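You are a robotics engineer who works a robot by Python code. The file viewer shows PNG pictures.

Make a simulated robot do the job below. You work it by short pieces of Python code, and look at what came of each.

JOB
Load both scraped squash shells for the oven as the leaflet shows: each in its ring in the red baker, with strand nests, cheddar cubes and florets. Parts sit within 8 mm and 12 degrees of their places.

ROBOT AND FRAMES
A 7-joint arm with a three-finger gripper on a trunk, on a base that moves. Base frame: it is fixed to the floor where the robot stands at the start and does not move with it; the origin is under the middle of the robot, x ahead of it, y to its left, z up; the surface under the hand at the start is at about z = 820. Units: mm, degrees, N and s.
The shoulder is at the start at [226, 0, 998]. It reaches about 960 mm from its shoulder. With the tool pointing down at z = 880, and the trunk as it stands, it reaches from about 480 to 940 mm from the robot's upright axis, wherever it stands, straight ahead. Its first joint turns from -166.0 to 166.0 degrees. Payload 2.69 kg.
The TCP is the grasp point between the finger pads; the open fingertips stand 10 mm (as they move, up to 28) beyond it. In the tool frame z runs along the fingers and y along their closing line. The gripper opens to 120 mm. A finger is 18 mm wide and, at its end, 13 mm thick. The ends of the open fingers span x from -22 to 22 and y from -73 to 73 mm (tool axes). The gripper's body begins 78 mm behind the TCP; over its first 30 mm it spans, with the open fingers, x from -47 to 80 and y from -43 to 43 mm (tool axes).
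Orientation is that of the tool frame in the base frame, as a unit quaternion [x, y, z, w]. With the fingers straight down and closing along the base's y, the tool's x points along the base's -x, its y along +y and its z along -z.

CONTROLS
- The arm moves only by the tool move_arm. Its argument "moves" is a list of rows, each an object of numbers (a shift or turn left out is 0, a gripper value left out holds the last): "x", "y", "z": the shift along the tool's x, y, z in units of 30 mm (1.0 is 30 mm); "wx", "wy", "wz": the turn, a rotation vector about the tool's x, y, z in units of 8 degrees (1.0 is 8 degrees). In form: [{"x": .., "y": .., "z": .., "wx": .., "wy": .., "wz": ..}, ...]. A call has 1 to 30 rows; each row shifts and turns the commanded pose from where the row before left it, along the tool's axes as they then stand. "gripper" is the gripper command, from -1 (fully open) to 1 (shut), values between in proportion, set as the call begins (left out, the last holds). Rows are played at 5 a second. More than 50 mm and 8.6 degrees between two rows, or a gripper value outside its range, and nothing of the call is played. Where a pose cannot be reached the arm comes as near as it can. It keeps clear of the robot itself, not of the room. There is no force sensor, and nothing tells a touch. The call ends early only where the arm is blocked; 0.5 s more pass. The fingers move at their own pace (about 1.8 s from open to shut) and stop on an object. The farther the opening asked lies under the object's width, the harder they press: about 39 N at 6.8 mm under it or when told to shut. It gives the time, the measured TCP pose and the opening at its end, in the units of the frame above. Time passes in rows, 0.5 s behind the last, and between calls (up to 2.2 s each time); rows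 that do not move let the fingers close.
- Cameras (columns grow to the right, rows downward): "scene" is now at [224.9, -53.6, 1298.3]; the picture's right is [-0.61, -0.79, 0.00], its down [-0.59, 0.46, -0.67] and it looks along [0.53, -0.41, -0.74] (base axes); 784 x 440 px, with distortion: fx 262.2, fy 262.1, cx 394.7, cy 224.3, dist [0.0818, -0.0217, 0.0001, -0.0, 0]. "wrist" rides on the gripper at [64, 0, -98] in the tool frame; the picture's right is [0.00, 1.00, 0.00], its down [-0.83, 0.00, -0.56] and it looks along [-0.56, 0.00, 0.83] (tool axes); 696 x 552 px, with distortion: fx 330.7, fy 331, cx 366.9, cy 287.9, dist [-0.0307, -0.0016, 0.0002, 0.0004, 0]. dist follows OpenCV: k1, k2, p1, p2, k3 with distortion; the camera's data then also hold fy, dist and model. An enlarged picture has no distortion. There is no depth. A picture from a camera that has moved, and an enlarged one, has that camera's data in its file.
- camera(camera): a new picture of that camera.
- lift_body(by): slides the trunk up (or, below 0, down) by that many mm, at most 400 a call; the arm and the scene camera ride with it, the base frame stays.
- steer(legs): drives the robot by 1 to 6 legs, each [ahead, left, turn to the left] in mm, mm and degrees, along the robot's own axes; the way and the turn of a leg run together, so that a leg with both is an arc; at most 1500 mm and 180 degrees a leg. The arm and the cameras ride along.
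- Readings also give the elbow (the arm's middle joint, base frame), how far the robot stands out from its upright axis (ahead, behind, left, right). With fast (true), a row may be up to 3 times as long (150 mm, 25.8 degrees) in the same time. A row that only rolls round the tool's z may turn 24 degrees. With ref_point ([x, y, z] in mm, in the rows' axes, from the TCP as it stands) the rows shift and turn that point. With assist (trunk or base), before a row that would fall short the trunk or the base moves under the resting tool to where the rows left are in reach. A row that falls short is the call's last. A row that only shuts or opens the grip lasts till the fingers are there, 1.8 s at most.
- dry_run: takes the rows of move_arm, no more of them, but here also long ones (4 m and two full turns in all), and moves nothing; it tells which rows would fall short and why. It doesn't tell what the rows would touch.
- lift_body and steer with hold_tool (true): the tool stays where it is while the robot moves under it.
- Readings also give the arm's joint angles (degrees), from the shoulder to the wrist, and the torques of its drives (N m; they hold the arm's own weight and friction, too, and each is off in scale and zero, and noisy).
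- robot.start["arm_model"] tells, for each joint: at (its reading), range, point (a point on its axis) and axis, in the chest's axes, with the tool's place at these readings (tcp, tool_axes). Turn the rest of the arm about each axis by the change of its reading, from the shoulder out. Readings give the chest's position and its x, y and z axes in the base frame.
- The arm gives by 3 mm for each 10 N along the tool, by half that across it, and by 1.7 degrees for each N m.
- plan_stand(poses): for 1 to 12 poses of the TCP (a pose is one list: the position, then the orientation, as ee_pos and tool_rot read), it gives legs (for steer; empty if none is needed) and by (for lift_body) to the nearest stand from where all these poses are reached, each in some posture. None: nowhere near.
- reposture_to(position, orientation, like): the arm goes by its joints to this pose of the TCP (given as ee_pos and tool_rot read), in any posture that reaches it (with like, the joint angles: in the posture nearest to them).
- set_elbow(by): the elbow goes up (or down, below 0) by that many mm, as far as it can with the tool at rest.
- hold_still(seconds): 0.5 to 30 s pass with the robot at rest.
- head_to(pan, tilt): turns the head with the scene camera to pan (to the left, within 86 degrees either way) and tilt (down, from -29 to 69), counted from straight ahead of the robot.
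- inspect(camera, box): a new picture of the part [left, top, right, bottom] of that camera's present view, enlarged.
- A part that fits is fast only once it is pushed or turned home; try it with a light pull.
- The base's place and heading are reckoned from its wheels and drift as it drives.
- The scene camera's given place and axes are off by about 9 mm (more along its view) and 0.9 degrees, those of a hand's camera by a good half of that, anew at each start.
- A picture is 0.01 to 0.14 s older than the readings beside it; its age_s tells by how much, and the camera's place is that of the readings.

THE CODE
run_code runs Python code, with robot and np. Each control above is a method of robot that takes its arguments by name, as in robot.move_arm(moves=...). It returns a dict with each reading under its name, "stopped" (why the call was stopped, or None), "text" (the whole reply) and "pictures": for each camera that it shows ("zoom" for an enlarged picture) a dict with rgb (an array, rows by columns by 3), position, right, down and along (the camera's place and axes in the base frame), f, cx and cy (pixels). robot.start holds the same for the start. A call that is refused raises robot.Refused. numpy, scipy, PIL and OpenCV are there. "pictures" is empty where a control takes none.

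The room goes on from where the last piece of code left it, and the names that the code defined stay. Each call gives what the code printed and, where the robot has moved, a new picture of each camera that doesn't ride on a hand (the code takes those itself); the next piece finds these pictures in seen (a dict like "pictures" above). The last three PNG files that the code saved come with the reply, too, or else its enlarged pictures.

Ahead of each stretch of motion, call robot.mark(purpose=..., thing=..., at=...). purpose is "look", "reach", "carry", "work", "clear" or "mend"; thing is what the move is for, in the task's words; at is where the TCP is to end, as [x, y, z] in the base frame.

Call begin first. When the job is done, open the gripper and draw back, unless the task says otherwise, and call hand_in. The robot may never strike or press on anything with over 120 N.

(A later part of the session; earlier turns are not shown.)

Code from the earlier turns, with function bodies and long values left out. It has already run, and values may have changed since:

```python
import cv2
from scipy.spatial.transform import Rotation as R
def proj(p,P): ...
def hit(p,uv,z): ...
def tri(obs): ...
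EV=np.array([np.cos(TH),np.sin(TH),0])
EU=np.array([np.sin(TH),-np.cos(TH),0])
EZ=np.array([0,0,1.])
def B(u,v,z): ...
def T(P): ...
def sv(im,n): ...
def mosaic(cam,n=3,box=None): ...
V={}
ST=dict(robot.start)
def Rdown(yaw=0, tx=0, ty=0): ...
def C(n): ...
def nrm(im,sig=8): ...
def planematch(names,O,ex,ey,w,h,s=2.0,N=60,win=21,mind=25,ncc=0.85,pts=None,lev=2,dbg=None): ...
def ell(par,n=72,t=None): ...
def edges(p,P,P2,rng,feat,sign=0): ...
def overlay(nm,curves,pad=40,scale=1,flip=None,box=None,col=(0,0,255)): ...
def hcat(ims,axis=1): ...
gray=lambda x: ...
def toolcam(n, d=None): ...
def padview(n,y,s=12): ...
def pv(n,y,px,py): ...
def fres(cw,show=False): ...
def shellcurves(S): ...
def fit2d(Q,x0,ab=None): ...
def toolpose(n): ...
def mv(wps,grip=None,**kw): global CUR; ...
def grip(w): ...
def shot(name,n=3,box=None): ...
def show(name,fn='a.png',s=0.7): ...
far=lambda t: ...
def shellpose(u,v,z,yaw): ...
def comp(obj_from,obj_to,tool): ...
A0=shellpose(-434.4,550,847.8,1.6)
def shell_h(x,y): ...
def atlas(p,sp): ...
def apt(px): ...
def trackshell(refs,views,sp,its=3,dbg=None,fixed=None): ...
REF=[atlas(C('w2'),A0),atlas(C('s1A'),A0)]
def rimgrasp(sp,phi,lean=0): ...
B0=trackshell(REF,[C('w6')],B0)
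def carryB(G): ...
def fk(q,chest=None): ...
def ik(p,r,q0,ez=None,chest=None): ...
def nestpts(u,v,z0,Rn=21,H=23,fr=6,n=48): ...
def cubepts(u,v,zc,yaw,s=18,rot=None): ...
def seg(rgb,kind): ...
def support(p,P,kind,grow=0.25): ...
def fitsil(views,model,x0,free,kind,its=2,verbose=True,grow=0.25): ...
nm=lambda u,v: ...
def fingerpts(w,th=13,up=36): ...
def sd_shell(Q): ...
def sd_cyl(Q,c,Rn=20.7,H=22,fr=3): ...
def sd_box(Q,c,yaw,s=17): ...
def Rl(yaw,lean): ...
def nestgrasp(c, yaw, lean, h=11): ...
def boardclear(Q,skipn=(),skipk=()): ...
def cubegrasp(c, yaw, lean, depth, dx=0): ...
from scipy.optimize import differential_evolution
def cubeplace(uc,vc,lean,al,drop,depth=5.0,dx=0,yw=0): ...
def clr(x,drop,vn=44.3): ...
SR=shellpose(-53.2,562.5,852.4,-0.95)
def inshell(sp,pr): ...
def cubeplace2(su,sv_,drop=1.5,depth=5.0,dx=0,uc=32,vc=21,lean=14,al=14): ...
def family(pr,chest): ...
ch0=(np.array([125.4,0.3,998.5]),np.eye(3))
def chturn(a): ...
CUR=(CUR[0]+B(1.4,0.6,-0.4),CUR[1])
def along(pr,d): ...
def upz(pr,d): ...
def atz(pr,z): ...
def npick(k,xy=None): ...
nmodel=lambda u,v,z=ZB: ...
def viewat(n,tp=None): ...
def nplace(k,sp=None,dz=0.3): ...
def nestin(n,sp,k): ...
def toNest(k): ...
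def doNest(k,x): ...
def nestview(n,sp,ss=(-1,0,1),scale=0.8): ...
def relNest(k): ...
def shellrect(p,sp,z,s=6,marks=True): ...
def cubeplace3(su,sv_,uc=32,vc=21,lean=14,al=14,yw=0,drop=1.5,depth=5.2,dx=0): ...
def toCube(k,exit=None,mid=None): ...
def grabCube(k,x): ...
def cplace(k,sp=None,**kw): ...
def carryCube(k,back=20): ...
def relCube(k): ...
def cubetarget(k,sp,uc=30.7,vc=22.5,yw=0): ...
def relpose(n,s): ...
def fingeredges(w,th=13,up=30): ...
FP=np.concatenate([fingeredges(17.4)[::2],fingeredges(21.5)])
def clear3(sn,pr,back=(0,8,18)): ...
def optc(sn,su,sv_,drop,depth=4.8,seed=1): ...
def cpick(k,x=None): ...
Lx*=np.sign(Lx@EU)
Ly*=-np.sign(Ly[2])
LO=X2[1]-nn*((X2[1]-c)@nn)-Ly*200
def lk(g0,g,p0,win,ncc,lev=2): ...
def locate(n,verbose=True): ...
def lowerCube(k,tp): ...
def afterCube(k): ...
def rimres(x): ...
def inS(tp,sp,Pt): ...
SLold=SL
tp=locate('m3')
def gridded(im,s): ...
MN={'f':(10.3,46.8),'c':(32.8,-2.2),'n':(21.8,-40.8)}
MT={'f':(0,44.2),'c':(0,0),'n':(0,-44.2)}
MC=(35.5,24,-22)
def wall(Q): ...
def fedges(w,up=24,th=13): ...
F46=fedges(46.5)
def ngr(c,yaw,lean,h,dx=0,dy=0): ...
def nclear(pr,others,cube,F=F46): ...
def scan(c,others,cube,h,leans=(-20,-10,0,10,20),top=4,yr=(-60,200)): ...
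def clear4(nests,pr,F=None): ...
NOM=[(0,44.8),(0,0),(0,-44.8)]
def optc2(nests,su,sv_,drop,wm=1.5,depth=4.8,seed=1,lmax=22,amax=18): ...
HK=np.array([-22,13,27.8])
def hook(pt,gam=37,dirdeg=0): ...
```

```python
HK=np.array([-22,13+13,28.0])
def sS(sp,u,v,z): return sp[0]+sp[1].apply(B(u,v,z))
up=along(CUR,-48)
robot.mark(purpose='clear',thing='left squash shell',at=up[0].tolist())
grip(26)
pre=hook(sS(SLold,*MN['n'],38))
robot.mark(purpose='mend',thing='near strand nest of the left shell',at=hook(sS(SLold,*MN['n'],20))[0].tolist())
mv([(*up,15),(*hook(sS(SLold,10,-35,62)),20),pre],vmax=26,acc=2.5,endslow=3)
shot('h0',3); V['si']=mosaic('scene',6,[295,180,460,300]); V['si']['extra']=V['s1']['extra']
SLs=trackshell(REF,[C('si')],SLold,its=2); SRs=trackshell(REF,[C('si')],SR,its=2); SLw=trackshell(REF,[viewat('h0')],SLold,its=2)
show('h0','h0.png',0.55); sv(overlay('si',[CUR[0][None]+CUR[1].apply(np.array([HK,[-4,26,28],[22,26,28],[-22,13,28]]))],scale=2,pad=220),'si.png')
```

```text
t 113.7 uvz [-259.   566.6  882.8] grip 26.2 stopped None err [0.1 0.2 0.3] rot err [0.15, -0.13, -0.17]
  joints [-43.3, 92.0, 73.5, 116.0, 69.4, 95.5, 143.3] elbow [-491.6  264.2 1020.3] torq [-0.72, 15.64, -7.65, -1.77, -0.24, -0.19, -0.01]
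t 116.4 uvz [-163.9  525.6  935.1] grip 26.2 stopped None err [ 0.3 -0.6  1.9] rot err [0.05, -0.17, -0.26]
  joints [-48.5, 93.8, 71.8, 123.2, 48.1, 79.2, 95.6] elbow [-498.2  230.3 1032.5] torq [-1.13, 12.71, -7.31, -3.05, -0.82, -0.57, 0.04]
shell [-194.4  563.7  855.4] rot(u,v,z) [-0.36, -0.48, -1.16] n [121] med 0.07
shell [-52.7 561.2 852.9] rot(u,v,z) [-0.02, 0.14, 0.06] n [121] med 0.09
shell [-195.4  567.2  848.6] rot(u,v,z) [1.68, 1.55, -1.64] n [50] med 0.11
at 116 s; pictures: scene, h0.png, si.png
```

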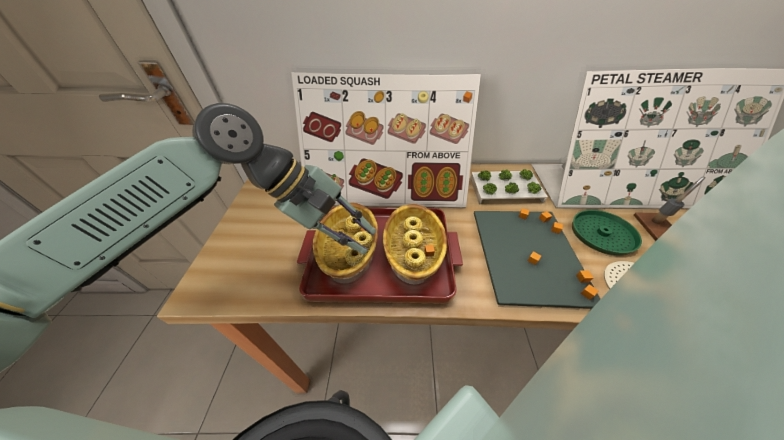

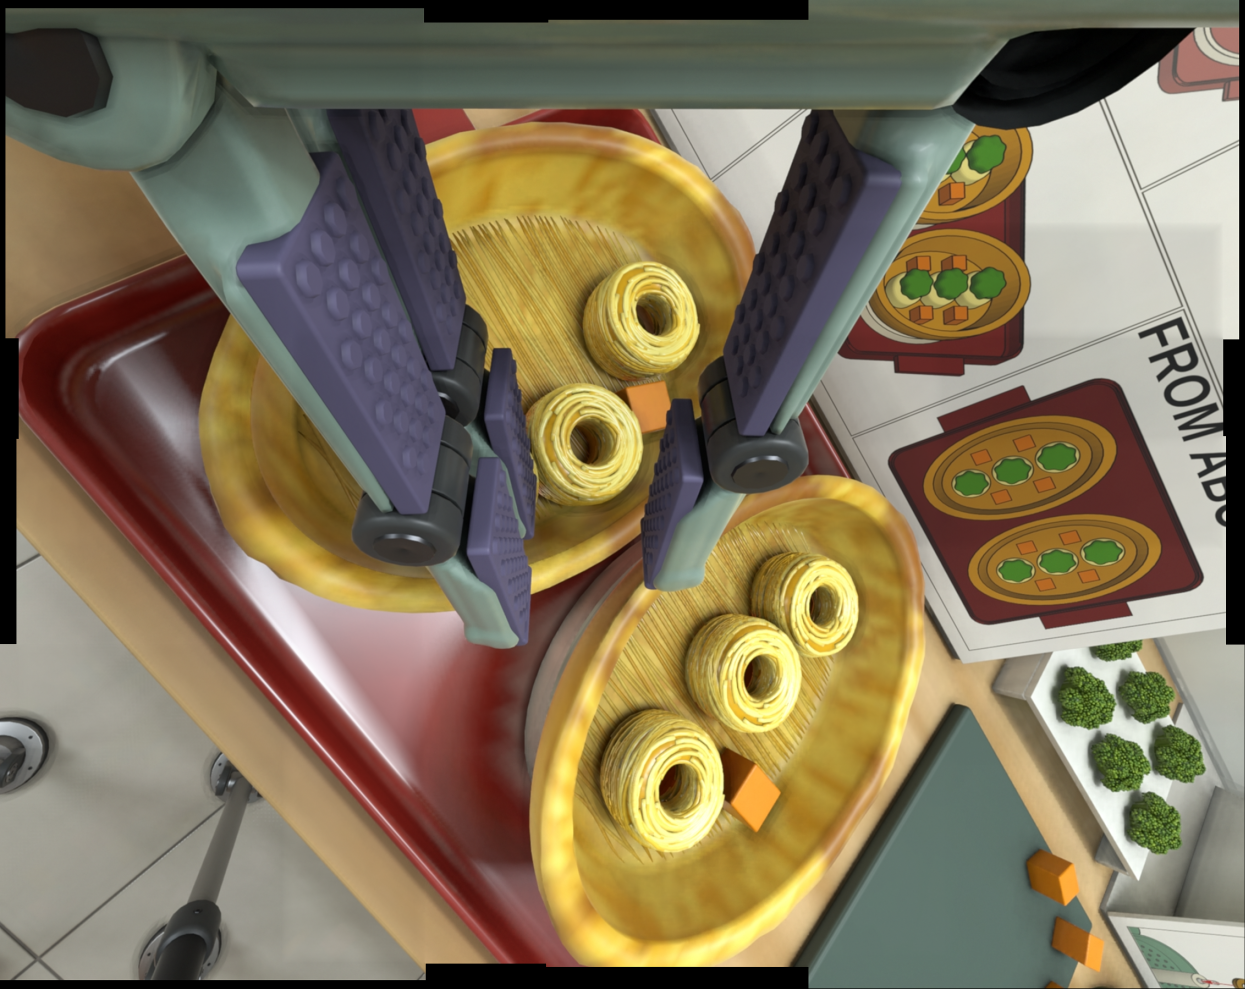

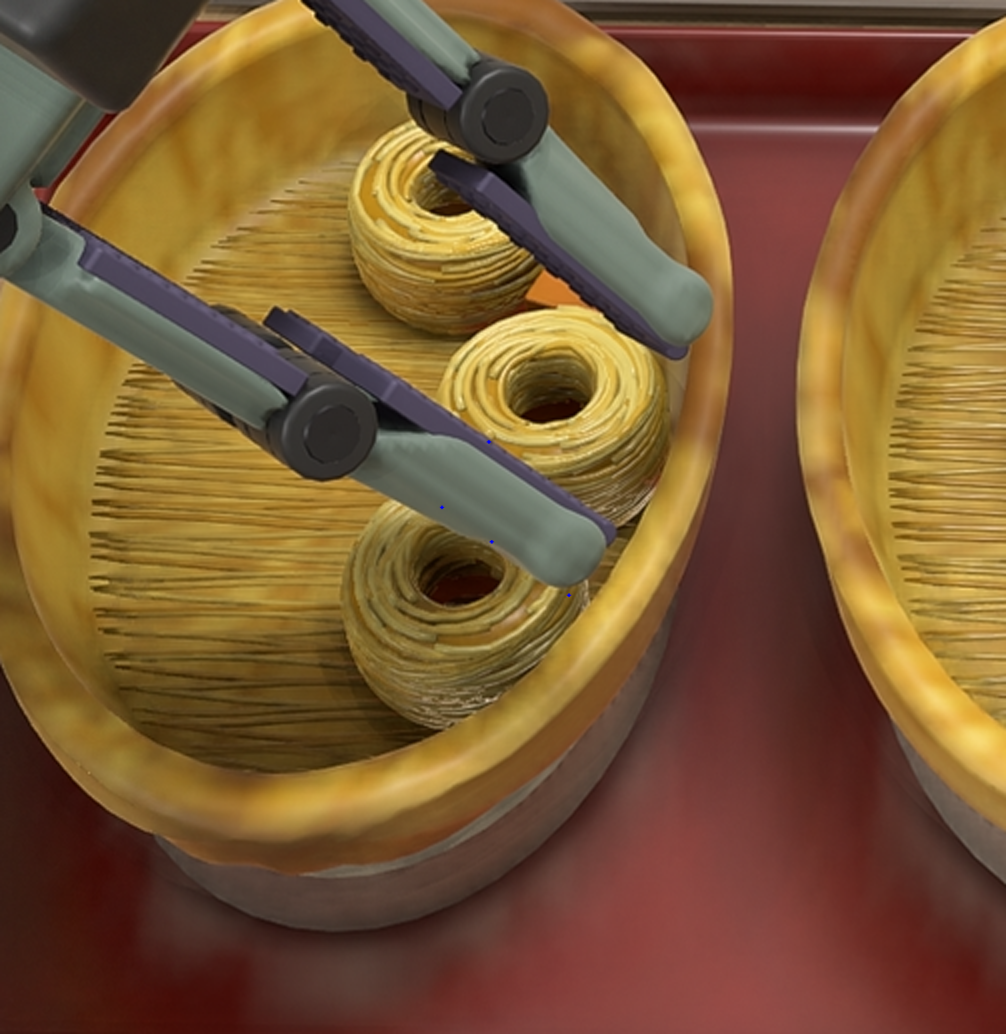

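```python
def rimz(names,sp,zz=28):
    ex=sp[1].apply(EU);ey=-sp[1].apply(EV);O_=sp[0]+EZ*zz-ex*75-ey*105;t=np.linspace(0,2*np.pi,48,endpoint=False)
    pts=np.c_[75+62.3*np.cos(t),105+92.3*np.sin(t)]*4
    tr=planematch(names,O_,ex,ey,150,210,s=4,win=21,ncc=0.7,pts=pts)
    Xs=np.array([tri([(C(n),uv) for n,uv in t_.items()])[0] for t_ in tr]);Q=T(sp[1].inv().apply(Xs-sp[0]))
    print(names,np.round(np.sort(Q[:,2]),1))
rimz(['w2','s1A'],A0); rimz(['w2','w0'],A0); rimz(['w6','s6'],B0); rimz(['cc0','sd'],SR); rimz(['cc0','nd5'],SR); rimz(['h0','si'],SR)
SR=shellpose(-53.2,562.3,852.4,0.0)
tp=locate('h0'); SLj=trackshell(REF,[viewat('h0',tp),C('si')],SLold,its=2); SRj=trackshell(REF,[viewat('h0',tp),C('si')],SR,its=2)
sv(hcat([gridded(shellrect(viewat('h0',tp),SLj,19,5,False),5),gridded(shellrect(C('si'),SLj,19,5,False),5)]),'m3.png')
```

```text
['w2', 's1A'] [26.8 27.1 27.1 27.2 27.4 27.6 28.  28.3]
Traceback (most recent call last):
  File "code73", line 7, in <module>
    rimz(['w2','s1A'],A0); rimz(['w2','w0'],A0); rimz(['w6','s6'],B0); rimz(['cc0','sd'],SR); rimz(['cc0','nd5'],SR); rimz(['h0','si'],SR)
                           ~~~~^^^^^^^^^^^^^^^^
  File "code73", line 5, in rimz
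    Xs=np.array([tri([(C(n),uv) for n,uv in t_.items()])[0] for t_ in tr]);Q=T(sp[1].inv().apply(Xs-sp[0]))
                                                                                                 ~~^~~~~~
ValueError: operands could not be broadcast together with shapes (0,) (3,)
at 116 s; pictures: none, as the robot has not moved
```

```python
for a_,b_ in((['w6','s6'],B0),(['cc0','sd'],SR),(['cc0','nd5'],SR),(['h0','si'],SR)):
    try: rimz(a_,b_)
    except Exception as e: print(a_,'none')
SR=shellpose(-53.2,562.3,852.4,0.0)
tp=locate('h0'); SLj=trackshell(REF,[viewat('h0',tp),C('si')],SLold,its=2); SRj=trackshell(REF,[viewat('h0',tp),C('si')],SR,its=2)
sv(hcat([gridded(shellrect(viewat('h0',tp),SLj,19,5,False),5),gridded(shellrect(C('si'),SLj,19,5,False),5)]),'m3.png')
```

```text
['w6', 's6'] [28.]
['cc0', 'sd'] [26.]
['cc0', 'nd5'] [27.1]
['h0', 'si'] [28.3 30.6]
locate h0 [86, 62, 75] tool-cmd [-0.5 -1.4  0.3] cam reading-cmd [ 0.5 -0.7  0.4] rot [0.13, -0.11, -0.26] sd [0.11, 0.08, 0.15] med 0.31
shell [-194.6  564.   854.9] rot(u,v,z) [-0.47, -0.11, -0.9] n [51, 124] med 0.16
shell [-52.7 561.5 852.5] rot(u,v,z) [-0.08, 0.22, 0.07] n [52, 122] med 0.17
at 116 s; pictures: m3.png
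```

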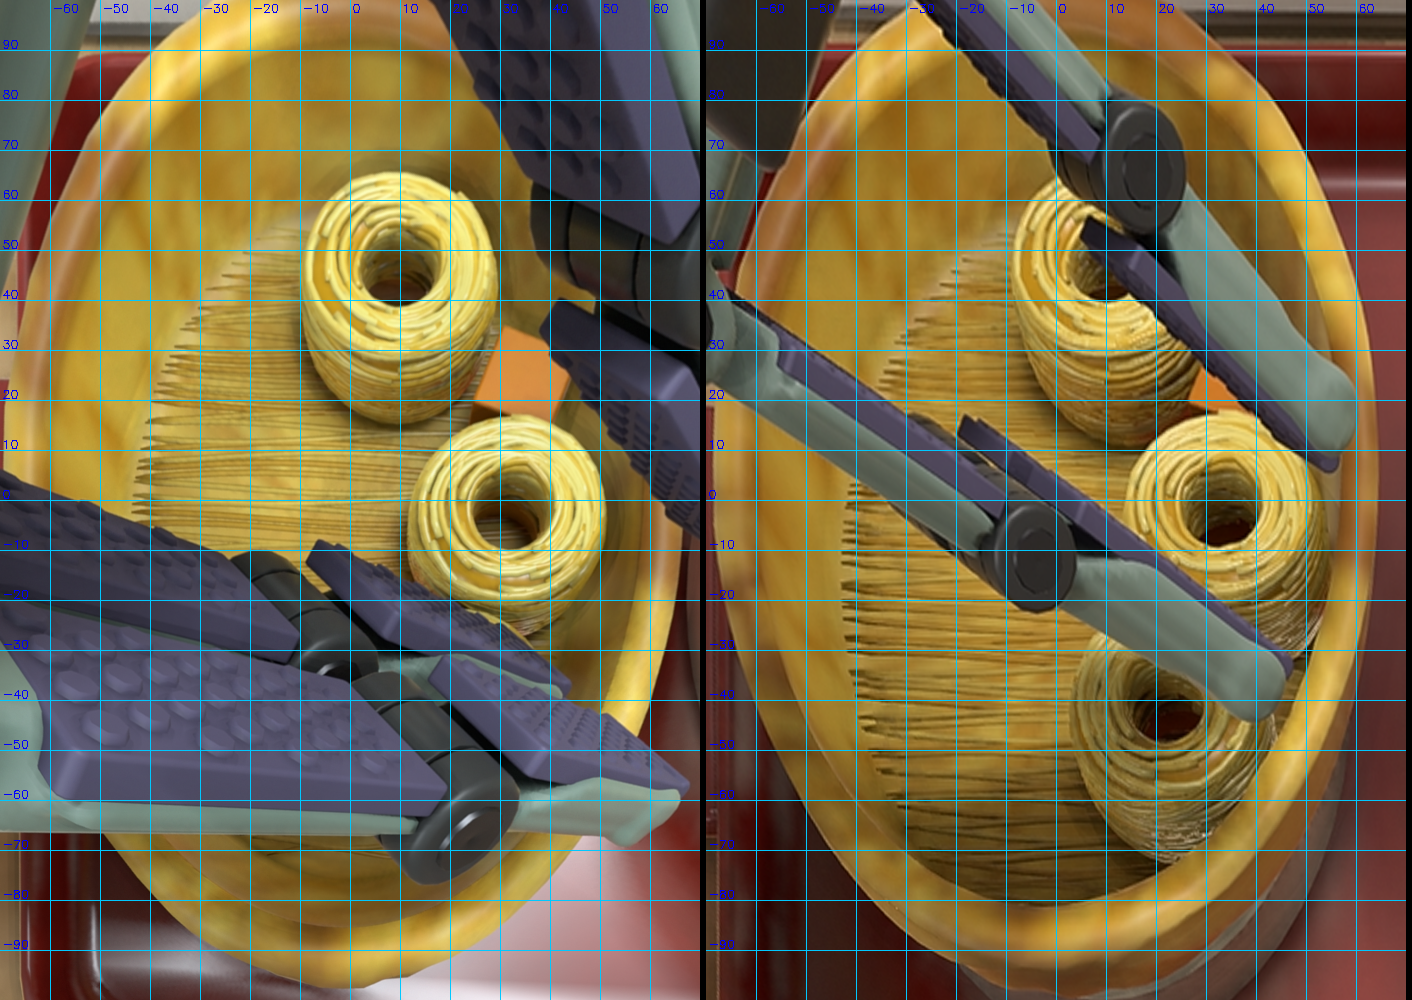

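```python
def align(ref,cur,boxes):
    a=V[ref];b=V[cur];s=a['f']/b['f'];M=np.array([[s,0,a['cx']-s*b['cx']],[0,s,a['cy']-s*b['cy']]]);im=cv2.warpAffine(b['rgb'],M,a['rgb'].shape[1::-1],flags=cv2.INTER_CUBIC)
    ga,gb=nrm(a['rgb']),nrm(im);out=[]
    for nm_,P in boxes.items():
        q=proj(C(ref),P).astype(np.float32).reshape(-1,1,2);q1,st_,_=cv2.calcOpticalFlowPyrLK(ga,gb,q,None,winSize=(41,41),maxLevel=1)
        print(nm_,np.round((q1-q)[:,0]*570/a['f'],1).tolist())
    return im
im=align('sd','si',{'leaflet':[LO+Lx*260+Ly*190,LO+Lx*330+Ly*185],'baker':[B(-20,680,843),B(-270,450,843),B(25,450,843),B(-200,484,825)],'Lshell':[sS(SLold,*x) for x in((0,-92,27),(-40,-72,27),(40,-72,27),(0,92,27),(40,72,27),(62,0,27),(-45,-20,0),(-30,-50,0),(-45,20,0))]})
sv(hcat([V['sd']['rgb'][:,:450],im[:,:450]]),'a.png')
sv(cv2.resize(hcat([V['sd']['rgb'][380:,:450],im[380:,:450]],0),None,fx=3,fy=3,interpolation=cv2.INTER_CUBIC),'b.png')
```

```text
leaflet [[9.100000381469727, 0.6000000238418579], [-35.099998474121094, -5.0]]
baker [[1.0, -2.700000047683716], [-0.10000000149011612, -0.10000000149011612], [0.10000000149011612, 0.30000001192092896], [-0.800000011920929, 0.20000000298023224]]
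Lshell [[1.399999976158142, -0.800000011920929], [1.2000000476837158, -0.6000000238418579], [0.800000011920929, -0.20000000298023224], [-5.599999904632568, 0.6000000238418579], [0.8999999761581421, 0.10000000149011612], [0.8999999761581421, -1.2999999523162842], [1.0, -0.5], [4.0, -0.30000001192092896], [0.5, -0.5]]
at 116 s; pictures: a.png, b.png
```

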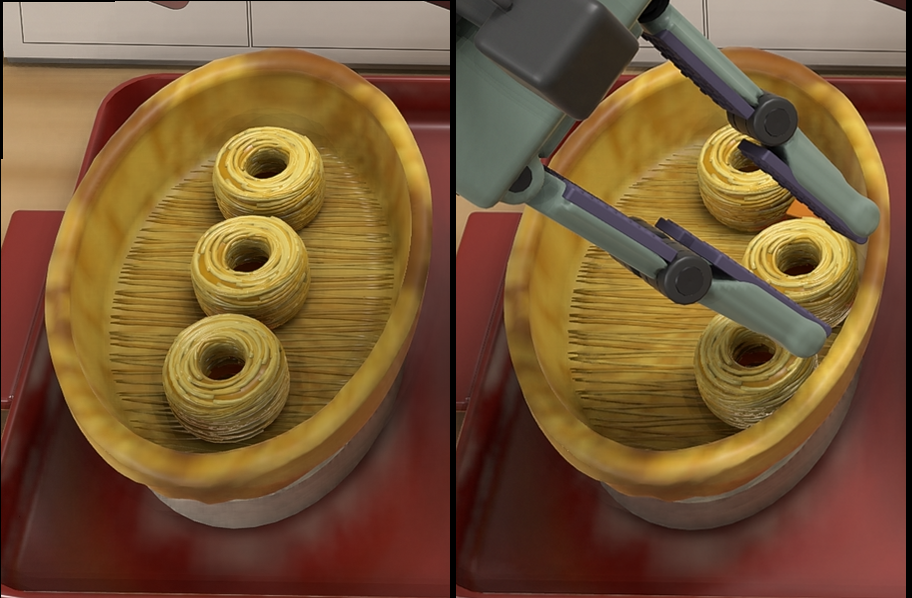

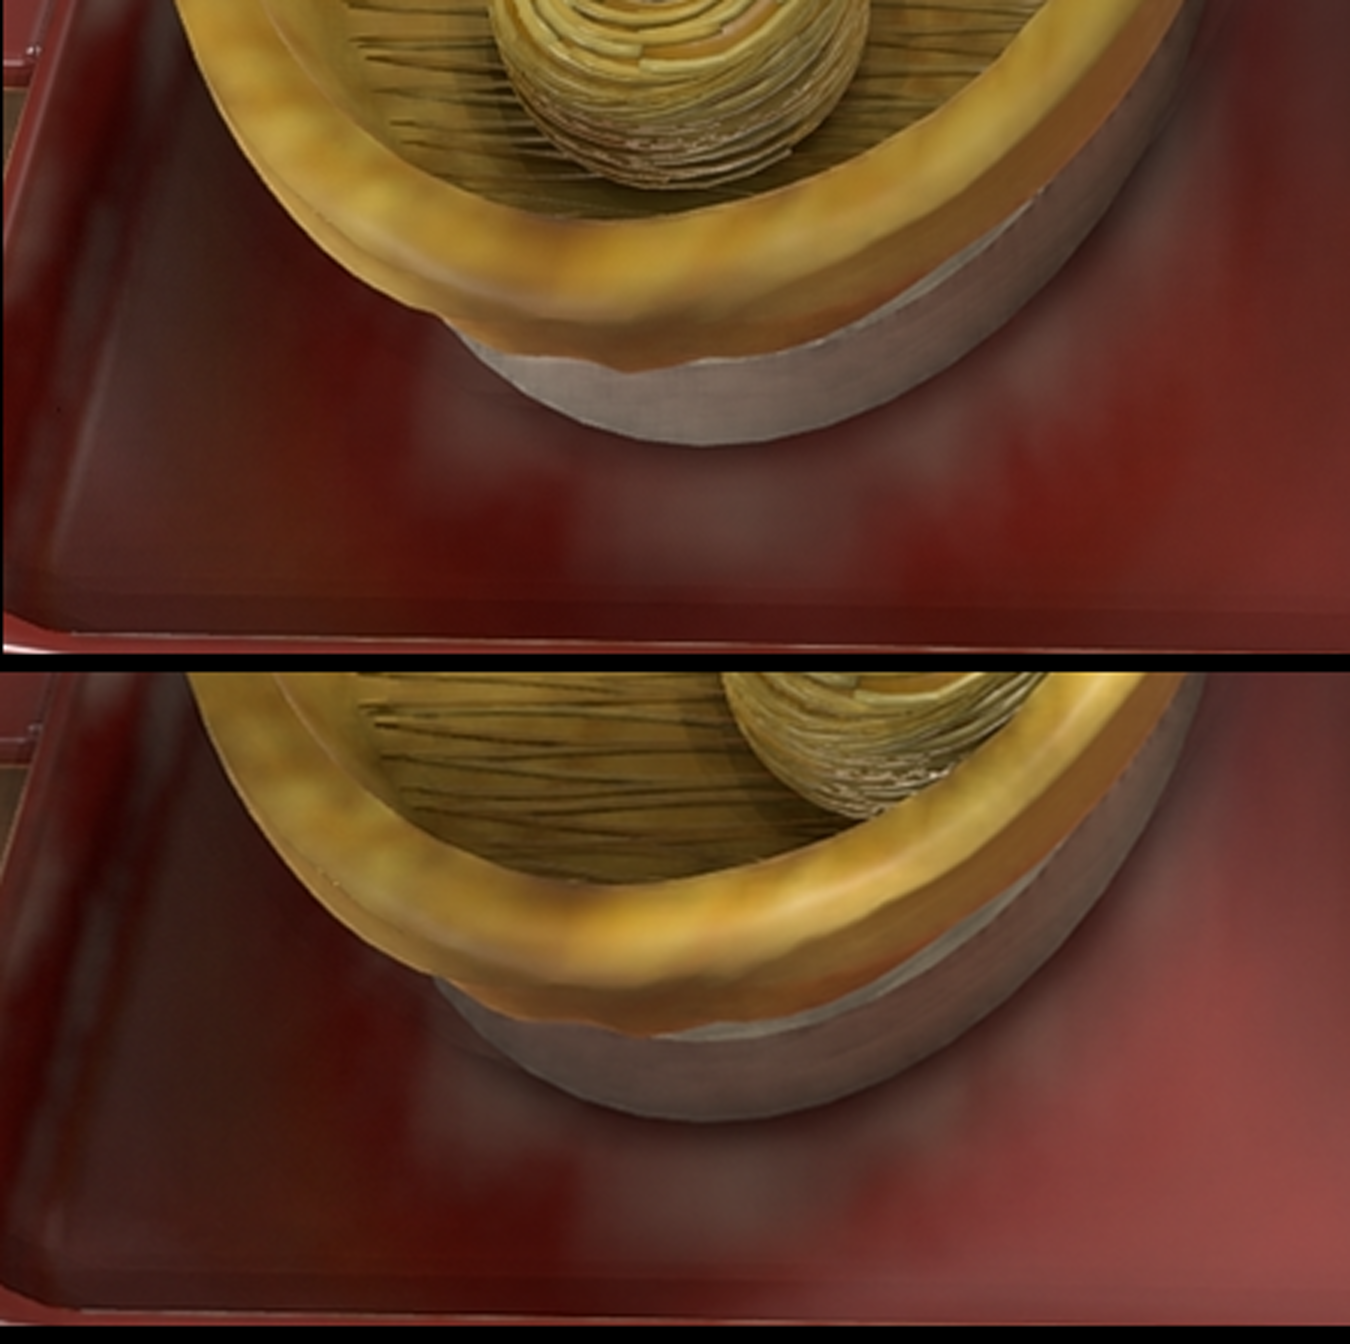

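```python
SL=shellpose(-194.7,564.6,853.2,-1.0); SH={'L':SL,'R':SR}
OFF=B(-0.2,-1.1,0.3)
def hk(u,v,z): 
    p_,r_=hook(sS(SL,u,v,z)); return p_-OFF,r_
def scn(name,box=[300,195,400,295]):
    V[name]=mosaic('scene',6,box); V[name]['extra']=V['s1']['extra']
    return trackshell(REF,[C(name)],SL,its=2)
mv([hk(MN['n'][0]-3,MN['n'][1],20.0)],vmax=7)
scn('h1'); sv(cv2.resize(V['h1']['rgb'],None,fx=2,fy=2,interpolation=cv2.INTER_CUBIC),'h1.png')
```

```text
t 117.7 uvz [-166.6  526.5  916.2] grip 26.2 stopped None err [-0.4 -0.9  0.5] rot err [0.05, -0.17, -0.26]
  joints [-48.8, 92.4, 74.0, 123.8, 50.1, 78.5, 96.4] elbow [-497.2  231.3 1026.6] torq [-0.78, 12.92, -7.01, -2.32, -0.67, -0.61, 0.07]
shell [-194.3  563.7  855.4] rot(u,v,z) [-0.45, -0.41, -1.11] n [114] med 0.09
at 118 s; pictures: scene, h1.png
```

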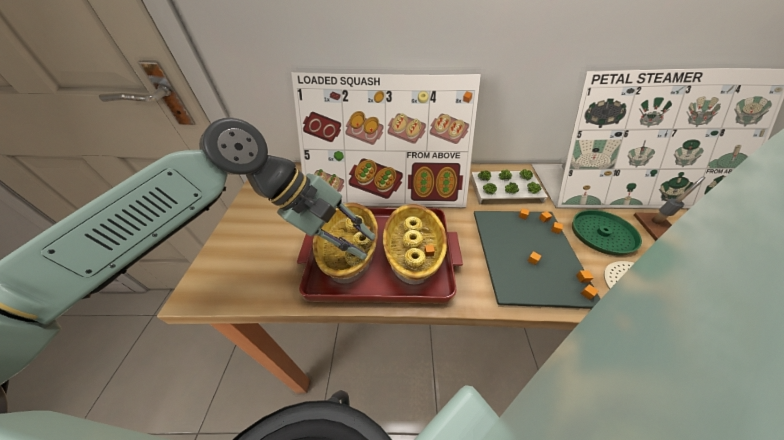

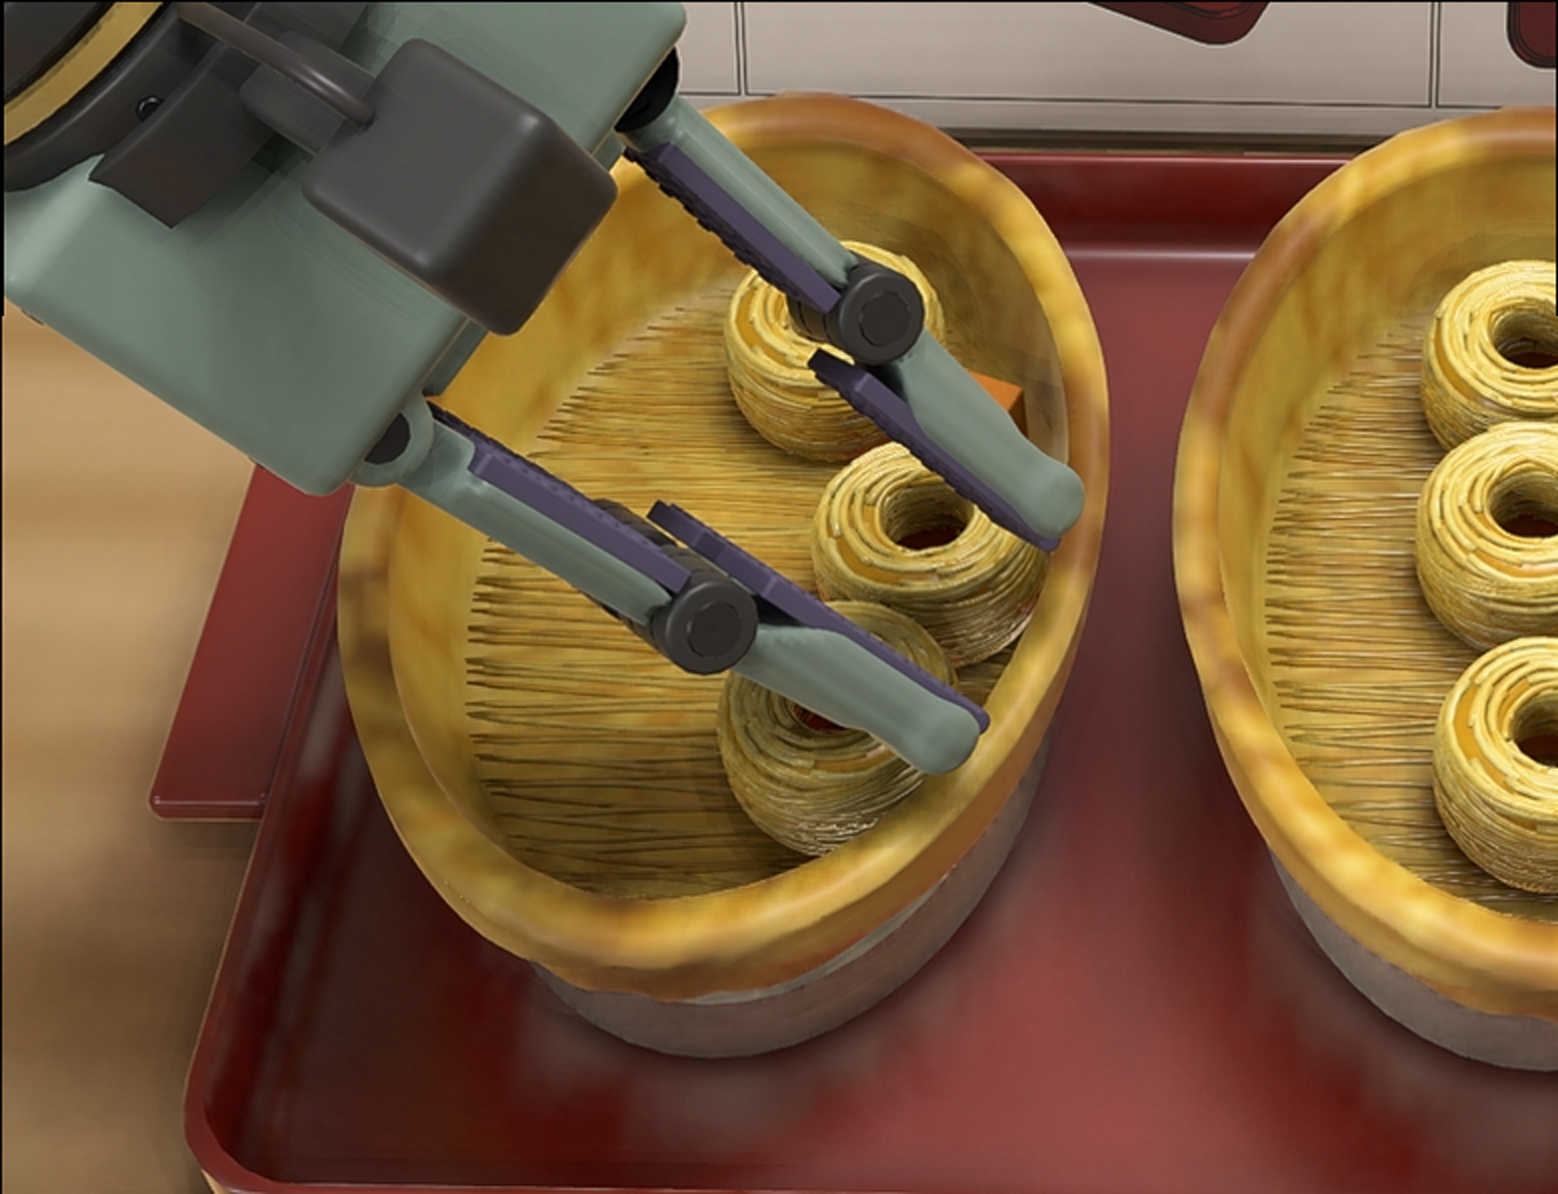

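```python
mv([hk(6.5,-43.2,20.0)],vmax=4)
s_=scn('h2'); sv(hcat([gridded(shellrect(C('h1'),SL,20,5,False),5),gridded(shellrect(C('h2'),SL,20,5,False),5)]),'m3.png')
```

```text
t 118.9 uvz [-179.7  524.3  915.7] grip 26.2 stopped None err [-1.2 -1.   0. ] rot err [0.05, -0.17, -0.26]
  joints [-50.2, 91.9, 73.7, 123.2, 49.8, 80.0, 97.9] elbow [-497.7  222.1 1018.2] torq [-0.97, 12.97, -7.44, -2.6, -0.85, -0.48, 0.03]
shell [-194.9  564.8  853.9] rot(u,v,z) [-0.13, -0.4, -1.22] n [99] med 0.08
at 119 s; pictures: scene, m3.png
```

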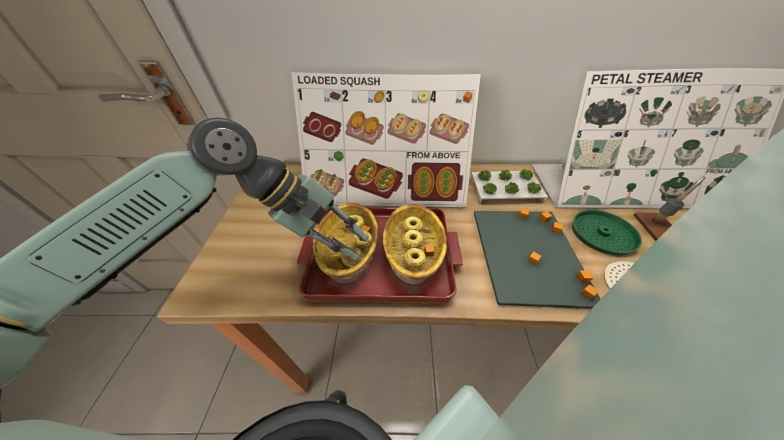

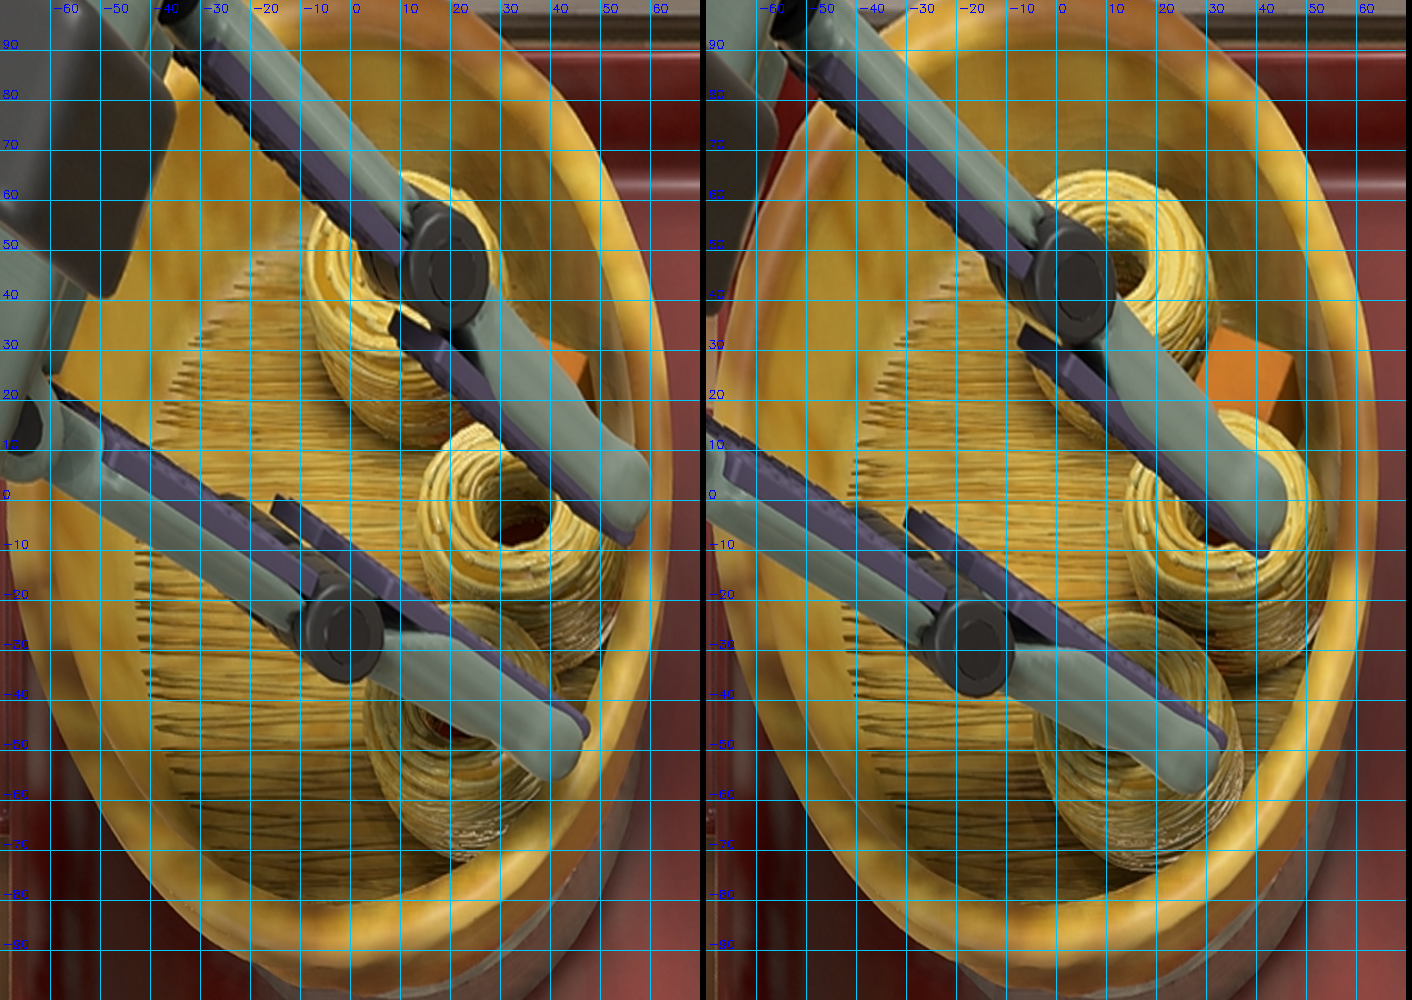

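```python
mv([hk(-7.6,-45.0,19.6)],vmax=5)
robot.mark(purpose='mend',thing='middle strand nest of the left shell',at=hk(-21.3,0,19.6)[0].tolist())
mv([(*hk(-5,-44.5,36),8),(*hk(30.5,-2.2,37),8),hk(30.5,-2.2,19.7)],vmax=14,acc=2.5,endslow=3)
s_=scn('h3'); assert np.linalg.norm(s_[1].as_rotvec()[:2])<0.03
mv([(*hk(6,-2.3,19.6),10),hk(-21.3,0,19.6)],vmax=7)
s_=scn('h4'); sv(hcat([gridded(shellrect(C('h3'),SL,20,5,False),5),gridded(shellrect(C('h4'),SL,20,5,False),5)]),'m3.png')
```

```text
t 120.4 uvz [-191.4  523.2  915.8] grip 26.2 stopped None err [ 1.3 -0.5  0.5] rot err [0.05, -0.17, -0.26]
  joints [-51.5, 92.5, 73.6, 122.0, 48.6, 81.1, 100.0] elbow [-498.6  213.1 1018.4] torq [-1.22, 13.65, -7.19, -2.75, -0.87, -0.49, 0.06]
t 122.4 uvz [-152.7  565.7  916.4] grip 26.2 stopped None err [ 1.1 -0.1  1. ] rot err [0.06, 0.07, -0.32]
  joints [-42.3, 94.1, 75.2, 117.9, 50.7, 77.4, 96.3] elbow [-487.2  270.2 1027.9] torq [-1.37, 13.64, -7.55, -2.18, -0.74, -0.6, 0.0]
shell [-193.8  562.5  857.1] rot(u,v,z) [-0.65, -0.58, -0.94] n [95] med 0.07
t 124.5 uvz [-204.8  569.3  916.4] grip 26.2 stopped None err [0.7 0.4 1.1] rot err [0.02, -0.04, -0.18]
  joints [-45.9, 93.3, 75.1, 113.1, 49.4, 82.7, 103.0] elbow [-491.8  249.5 1022.5] torq [-1.02, 14.43, -7.8, -2.32, -0.82, -0.44, 0.02]
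shell [-194.9  565.1  853.3] rot(u,v,z) [-0.23, -0.1, -1.16] n [97] med 0.10
at 125 s; pictures: scene, m3.png
```

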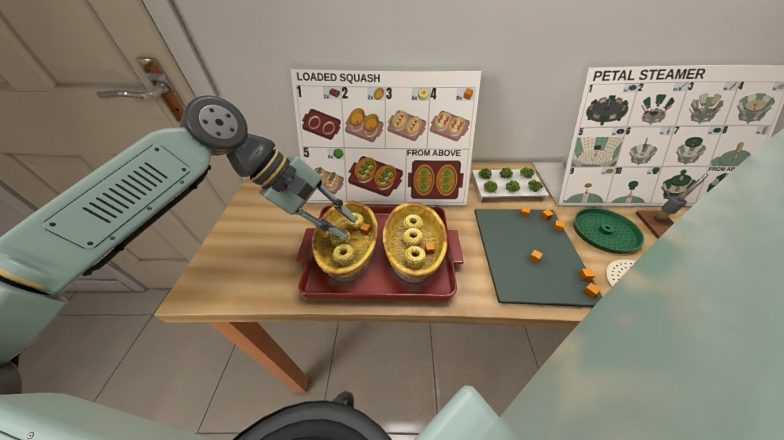

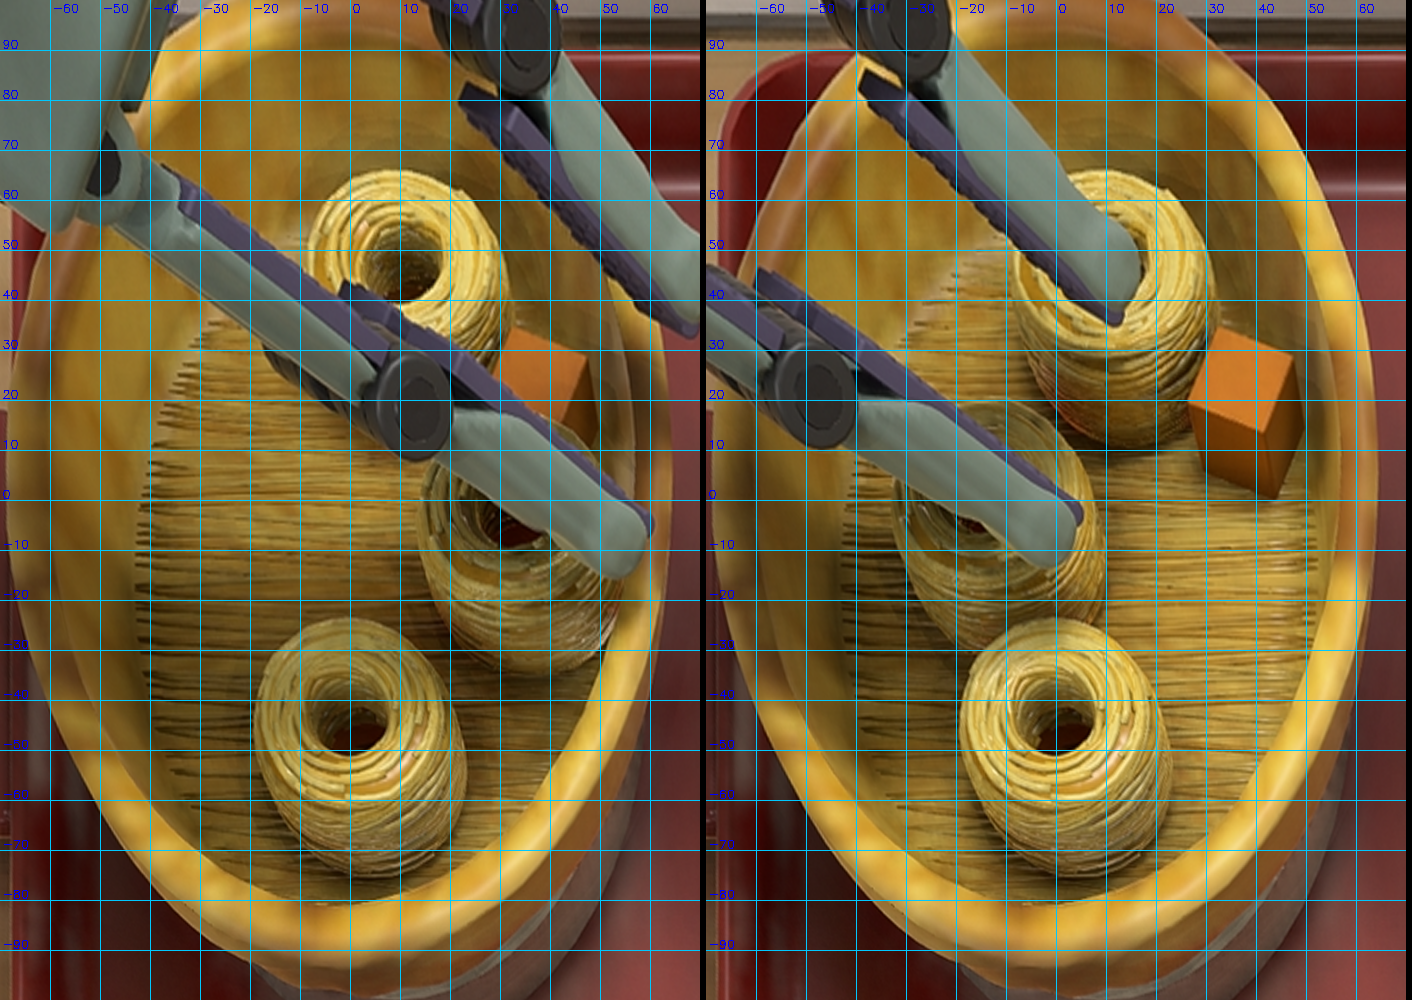

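```python
pc=C('h4'); im=shellrect(pc,SL,16.4,10,False); sv(gridded(im,10)[550:950,850:1300].repeat(2,0).repeat(2,1),'a.png')
cor4=np.array([(32.3,34.7),(47.3,29.3),(41,14),(26.3,19.7)]); P4=np.array([sS(SL,u,v,20) for u,v in cor4]); Q4=T(SL[1].inv().apply(hit(pc,proj(pc,P4),SL[0][2]+16.3)-SL[0])); print(Q4,Q4.mean(0))
MC=(*Q4.mean(0)[:2],-21)
F26=fedges(26.5)
def sq(x): # hand centre u,v ; yaw ; lean ; tip height
    r=Rl(x[2],x[3]); return B(x[0],x[1],x[4])+r.apply([0,0,-28]),r
for ncu,nfu in((-14,-2),(-16,-3),(-18,-4),(-20,-5)):
    def f(x):
        c=nclear(sq(x),[(ncu,0),(nfu,45)],MC,F26); return -min(c[0]-1,c[1],c[2]+0.8)
    o=differential_evolution(f,[(26,36),(24,30),(80,92),(-5,15),(11.9,12)],maxiter=30,popsize=8,seed=0,polish=False)
    print(ncu,nfu,np.round(o.x,1),np.round(nclear(sq(o.x),[(ncu,0),(nfu,45)],MC,F26),1),'| regrip',scan((ncu,0),[(nfu,45),(0,-43.5)],(30.7,22.5,0),17.5,yr=(-40,220),top=3))
```

```text
[[31.6 38.1 16.3]
 [46.8 32.7 16.3]
 [40.4 17.2 16.3]
 [25.6 23.  16.3]] [36.1 27.8 16.3]
-14 -2 [29.1 25.7 91.3 -0.1 12. ] [2.1 1.1 0.3] | regrip y184 l-10 [4.9 3.2 3.2] | y188 l-20 [5.1 2.9 4.2] | y-8 l-20 [ 3.6 12.2  8.9]
-16 -3 [28.5 26.7 90.1  0.1 11.9] [2.8 1.8 1.1] | regrip y188 l-20 [3.2 2.6 5.1] | y184 l-10 [3.  2.8 4.1] | y180 l0 [2.9 2.1 2.1]
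-18 -4 [27.9 27.1 90.4  0.5 12. ] [3.2 2.2 1.4] | regrip y200 l-20 [1.3 0.5 6.8] | y172 l20 [1.2 1.6 0.9] | y184 l-10 [1.  2.4 5.5]
-20 -5 [27.2 27.3 90.1  0.2 11.9] [3.6 2.6 1.8] | regrip y208 l-20 [ 0.  -0.9  7.3] | y156 l20 [-0.4 -0.9  6.3] | y176 l10 [-0.9 -0.3  4.3]
at 125 s; pictures: a.png
```

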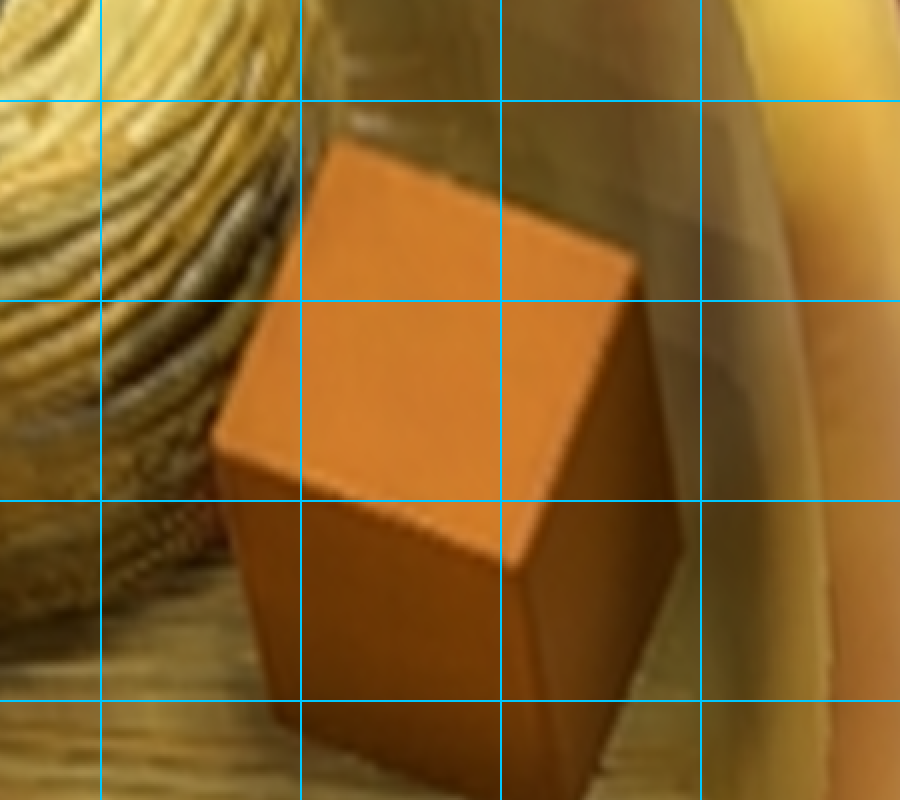

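```python
robot.mark(purpose='mend',thing='far strand nest of the left shell',at=hk(-11,44.3,19.6)[0].tolist())
mv([(*hk(-23.2,0,19.6),0.3),(*hk(-22,2,36),8),(*hk(8.2,46.8,37),8),hk(8.2,46.8,19.7)],vmax=14,acc=3,endslow=3)
s_=scn('h5'); assert np.linalg.norm(s_[1].as_rotvec()[:2])<0.03
mv([hk(-11,44.3,19.6)],vmax=6)
def sqp(u,v,h,yaw=90,lean=0): return inshell(SL,sq([u,v,yaw,lean,h]))
pre=sqp(28.5,23,42)
robot.mark(purpose='mend',thing='cheddar cube in the left shell',at=sqp(28.5,23,12)[0].tolist())
mv([(*hk(-10,44,44),10),(*sqp(15,28,56,80,0),15),pre],vmax=20,acc=2.5,endslow=3)
shot('q0',3); V['sj']=mosaic('scene',6,[295,180,460,300]); V['sj']['extra']=V['s1']['extra']
tp=locate('q0'); SLj=trackshell(REF,[viewat('q0',tp),C('sj')],SL,its=2); SLw=trackshell(REF,[viewat('q0')],SL,its=2,fixed=[3,4])
sv(hcat([gridded(shellrect(viewat('q0'),SLw,19,5,False),5),gridded(shellrect(C('sj'),SLj,19,5,False),5)]),'m3.png')
```

```text
t 126.7 uvz [-174.4  614.5  916.4] grip 26.2 stopped None err [ 0.9 -0.7  1. ] rot err [0.04, -0.06, -0.28]
  joints [-37.3, 94.2, 77.1, 107.3, 51.2, 80.2, 101.5] elbow [-477.6  300.9 1031.2] torq [-1.21, 14.93, -8.04, -1.71, -0.73, -0.58, -0.06]
shell [-194.7  564.6  853.9] rot(u,v,z) [-0.32, -0.08, -1.22] n [95] med 0.08
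t 128.0 uvz [-194.3  612.9  916.6] grip 26.2 stopped None err [ 0.2 -0.1  1.3] rot err [0.04, -0.06, -0.28]
  joints [-38.9, 93.7, 76.8, 106.1, 51.1, 82.1, 103.6] elbow [-482.7  291.1 1027. ] torq [-0.43, 15.57, -7.91, -2.13, -0.81, -0.39, 0.03]
t 130.7 uvz [-164.7  586.1  924.3] grip 26.2 stopped None err [ 1.1 -1.   1.1] rot err [0.25, -0.26, -0.12]
  joints [-27.5, 109.0, 75.4, 116.1, 66.8, 94.0, 37.2] elbow [-435.9  349.2 1116.2] torq [-0.6, 14.06, -7.17, -4.83, 0.0, -0.02, -0.02]
locate q0 [55, 87, 47] tool-cmd [ 0.7 -0.1 -0.1] cam reading-cmd [ 0.9 -0.2  0.3] rot [0.21, -0.19, -0.09] sd [0.07, 0.07, 0.1] med 0.14
shell [-195.4  566.3  851.8] rot(u,v,z) [0.12, -0.12, -1.17] n [64, 102] med 0.14
shell [-195.8  566.2  852.3] rot(u,v,z) [-0.0, -0.0, -1.25] n [66] med 0.18
at 131 s; pictures: scene, m3.png
```

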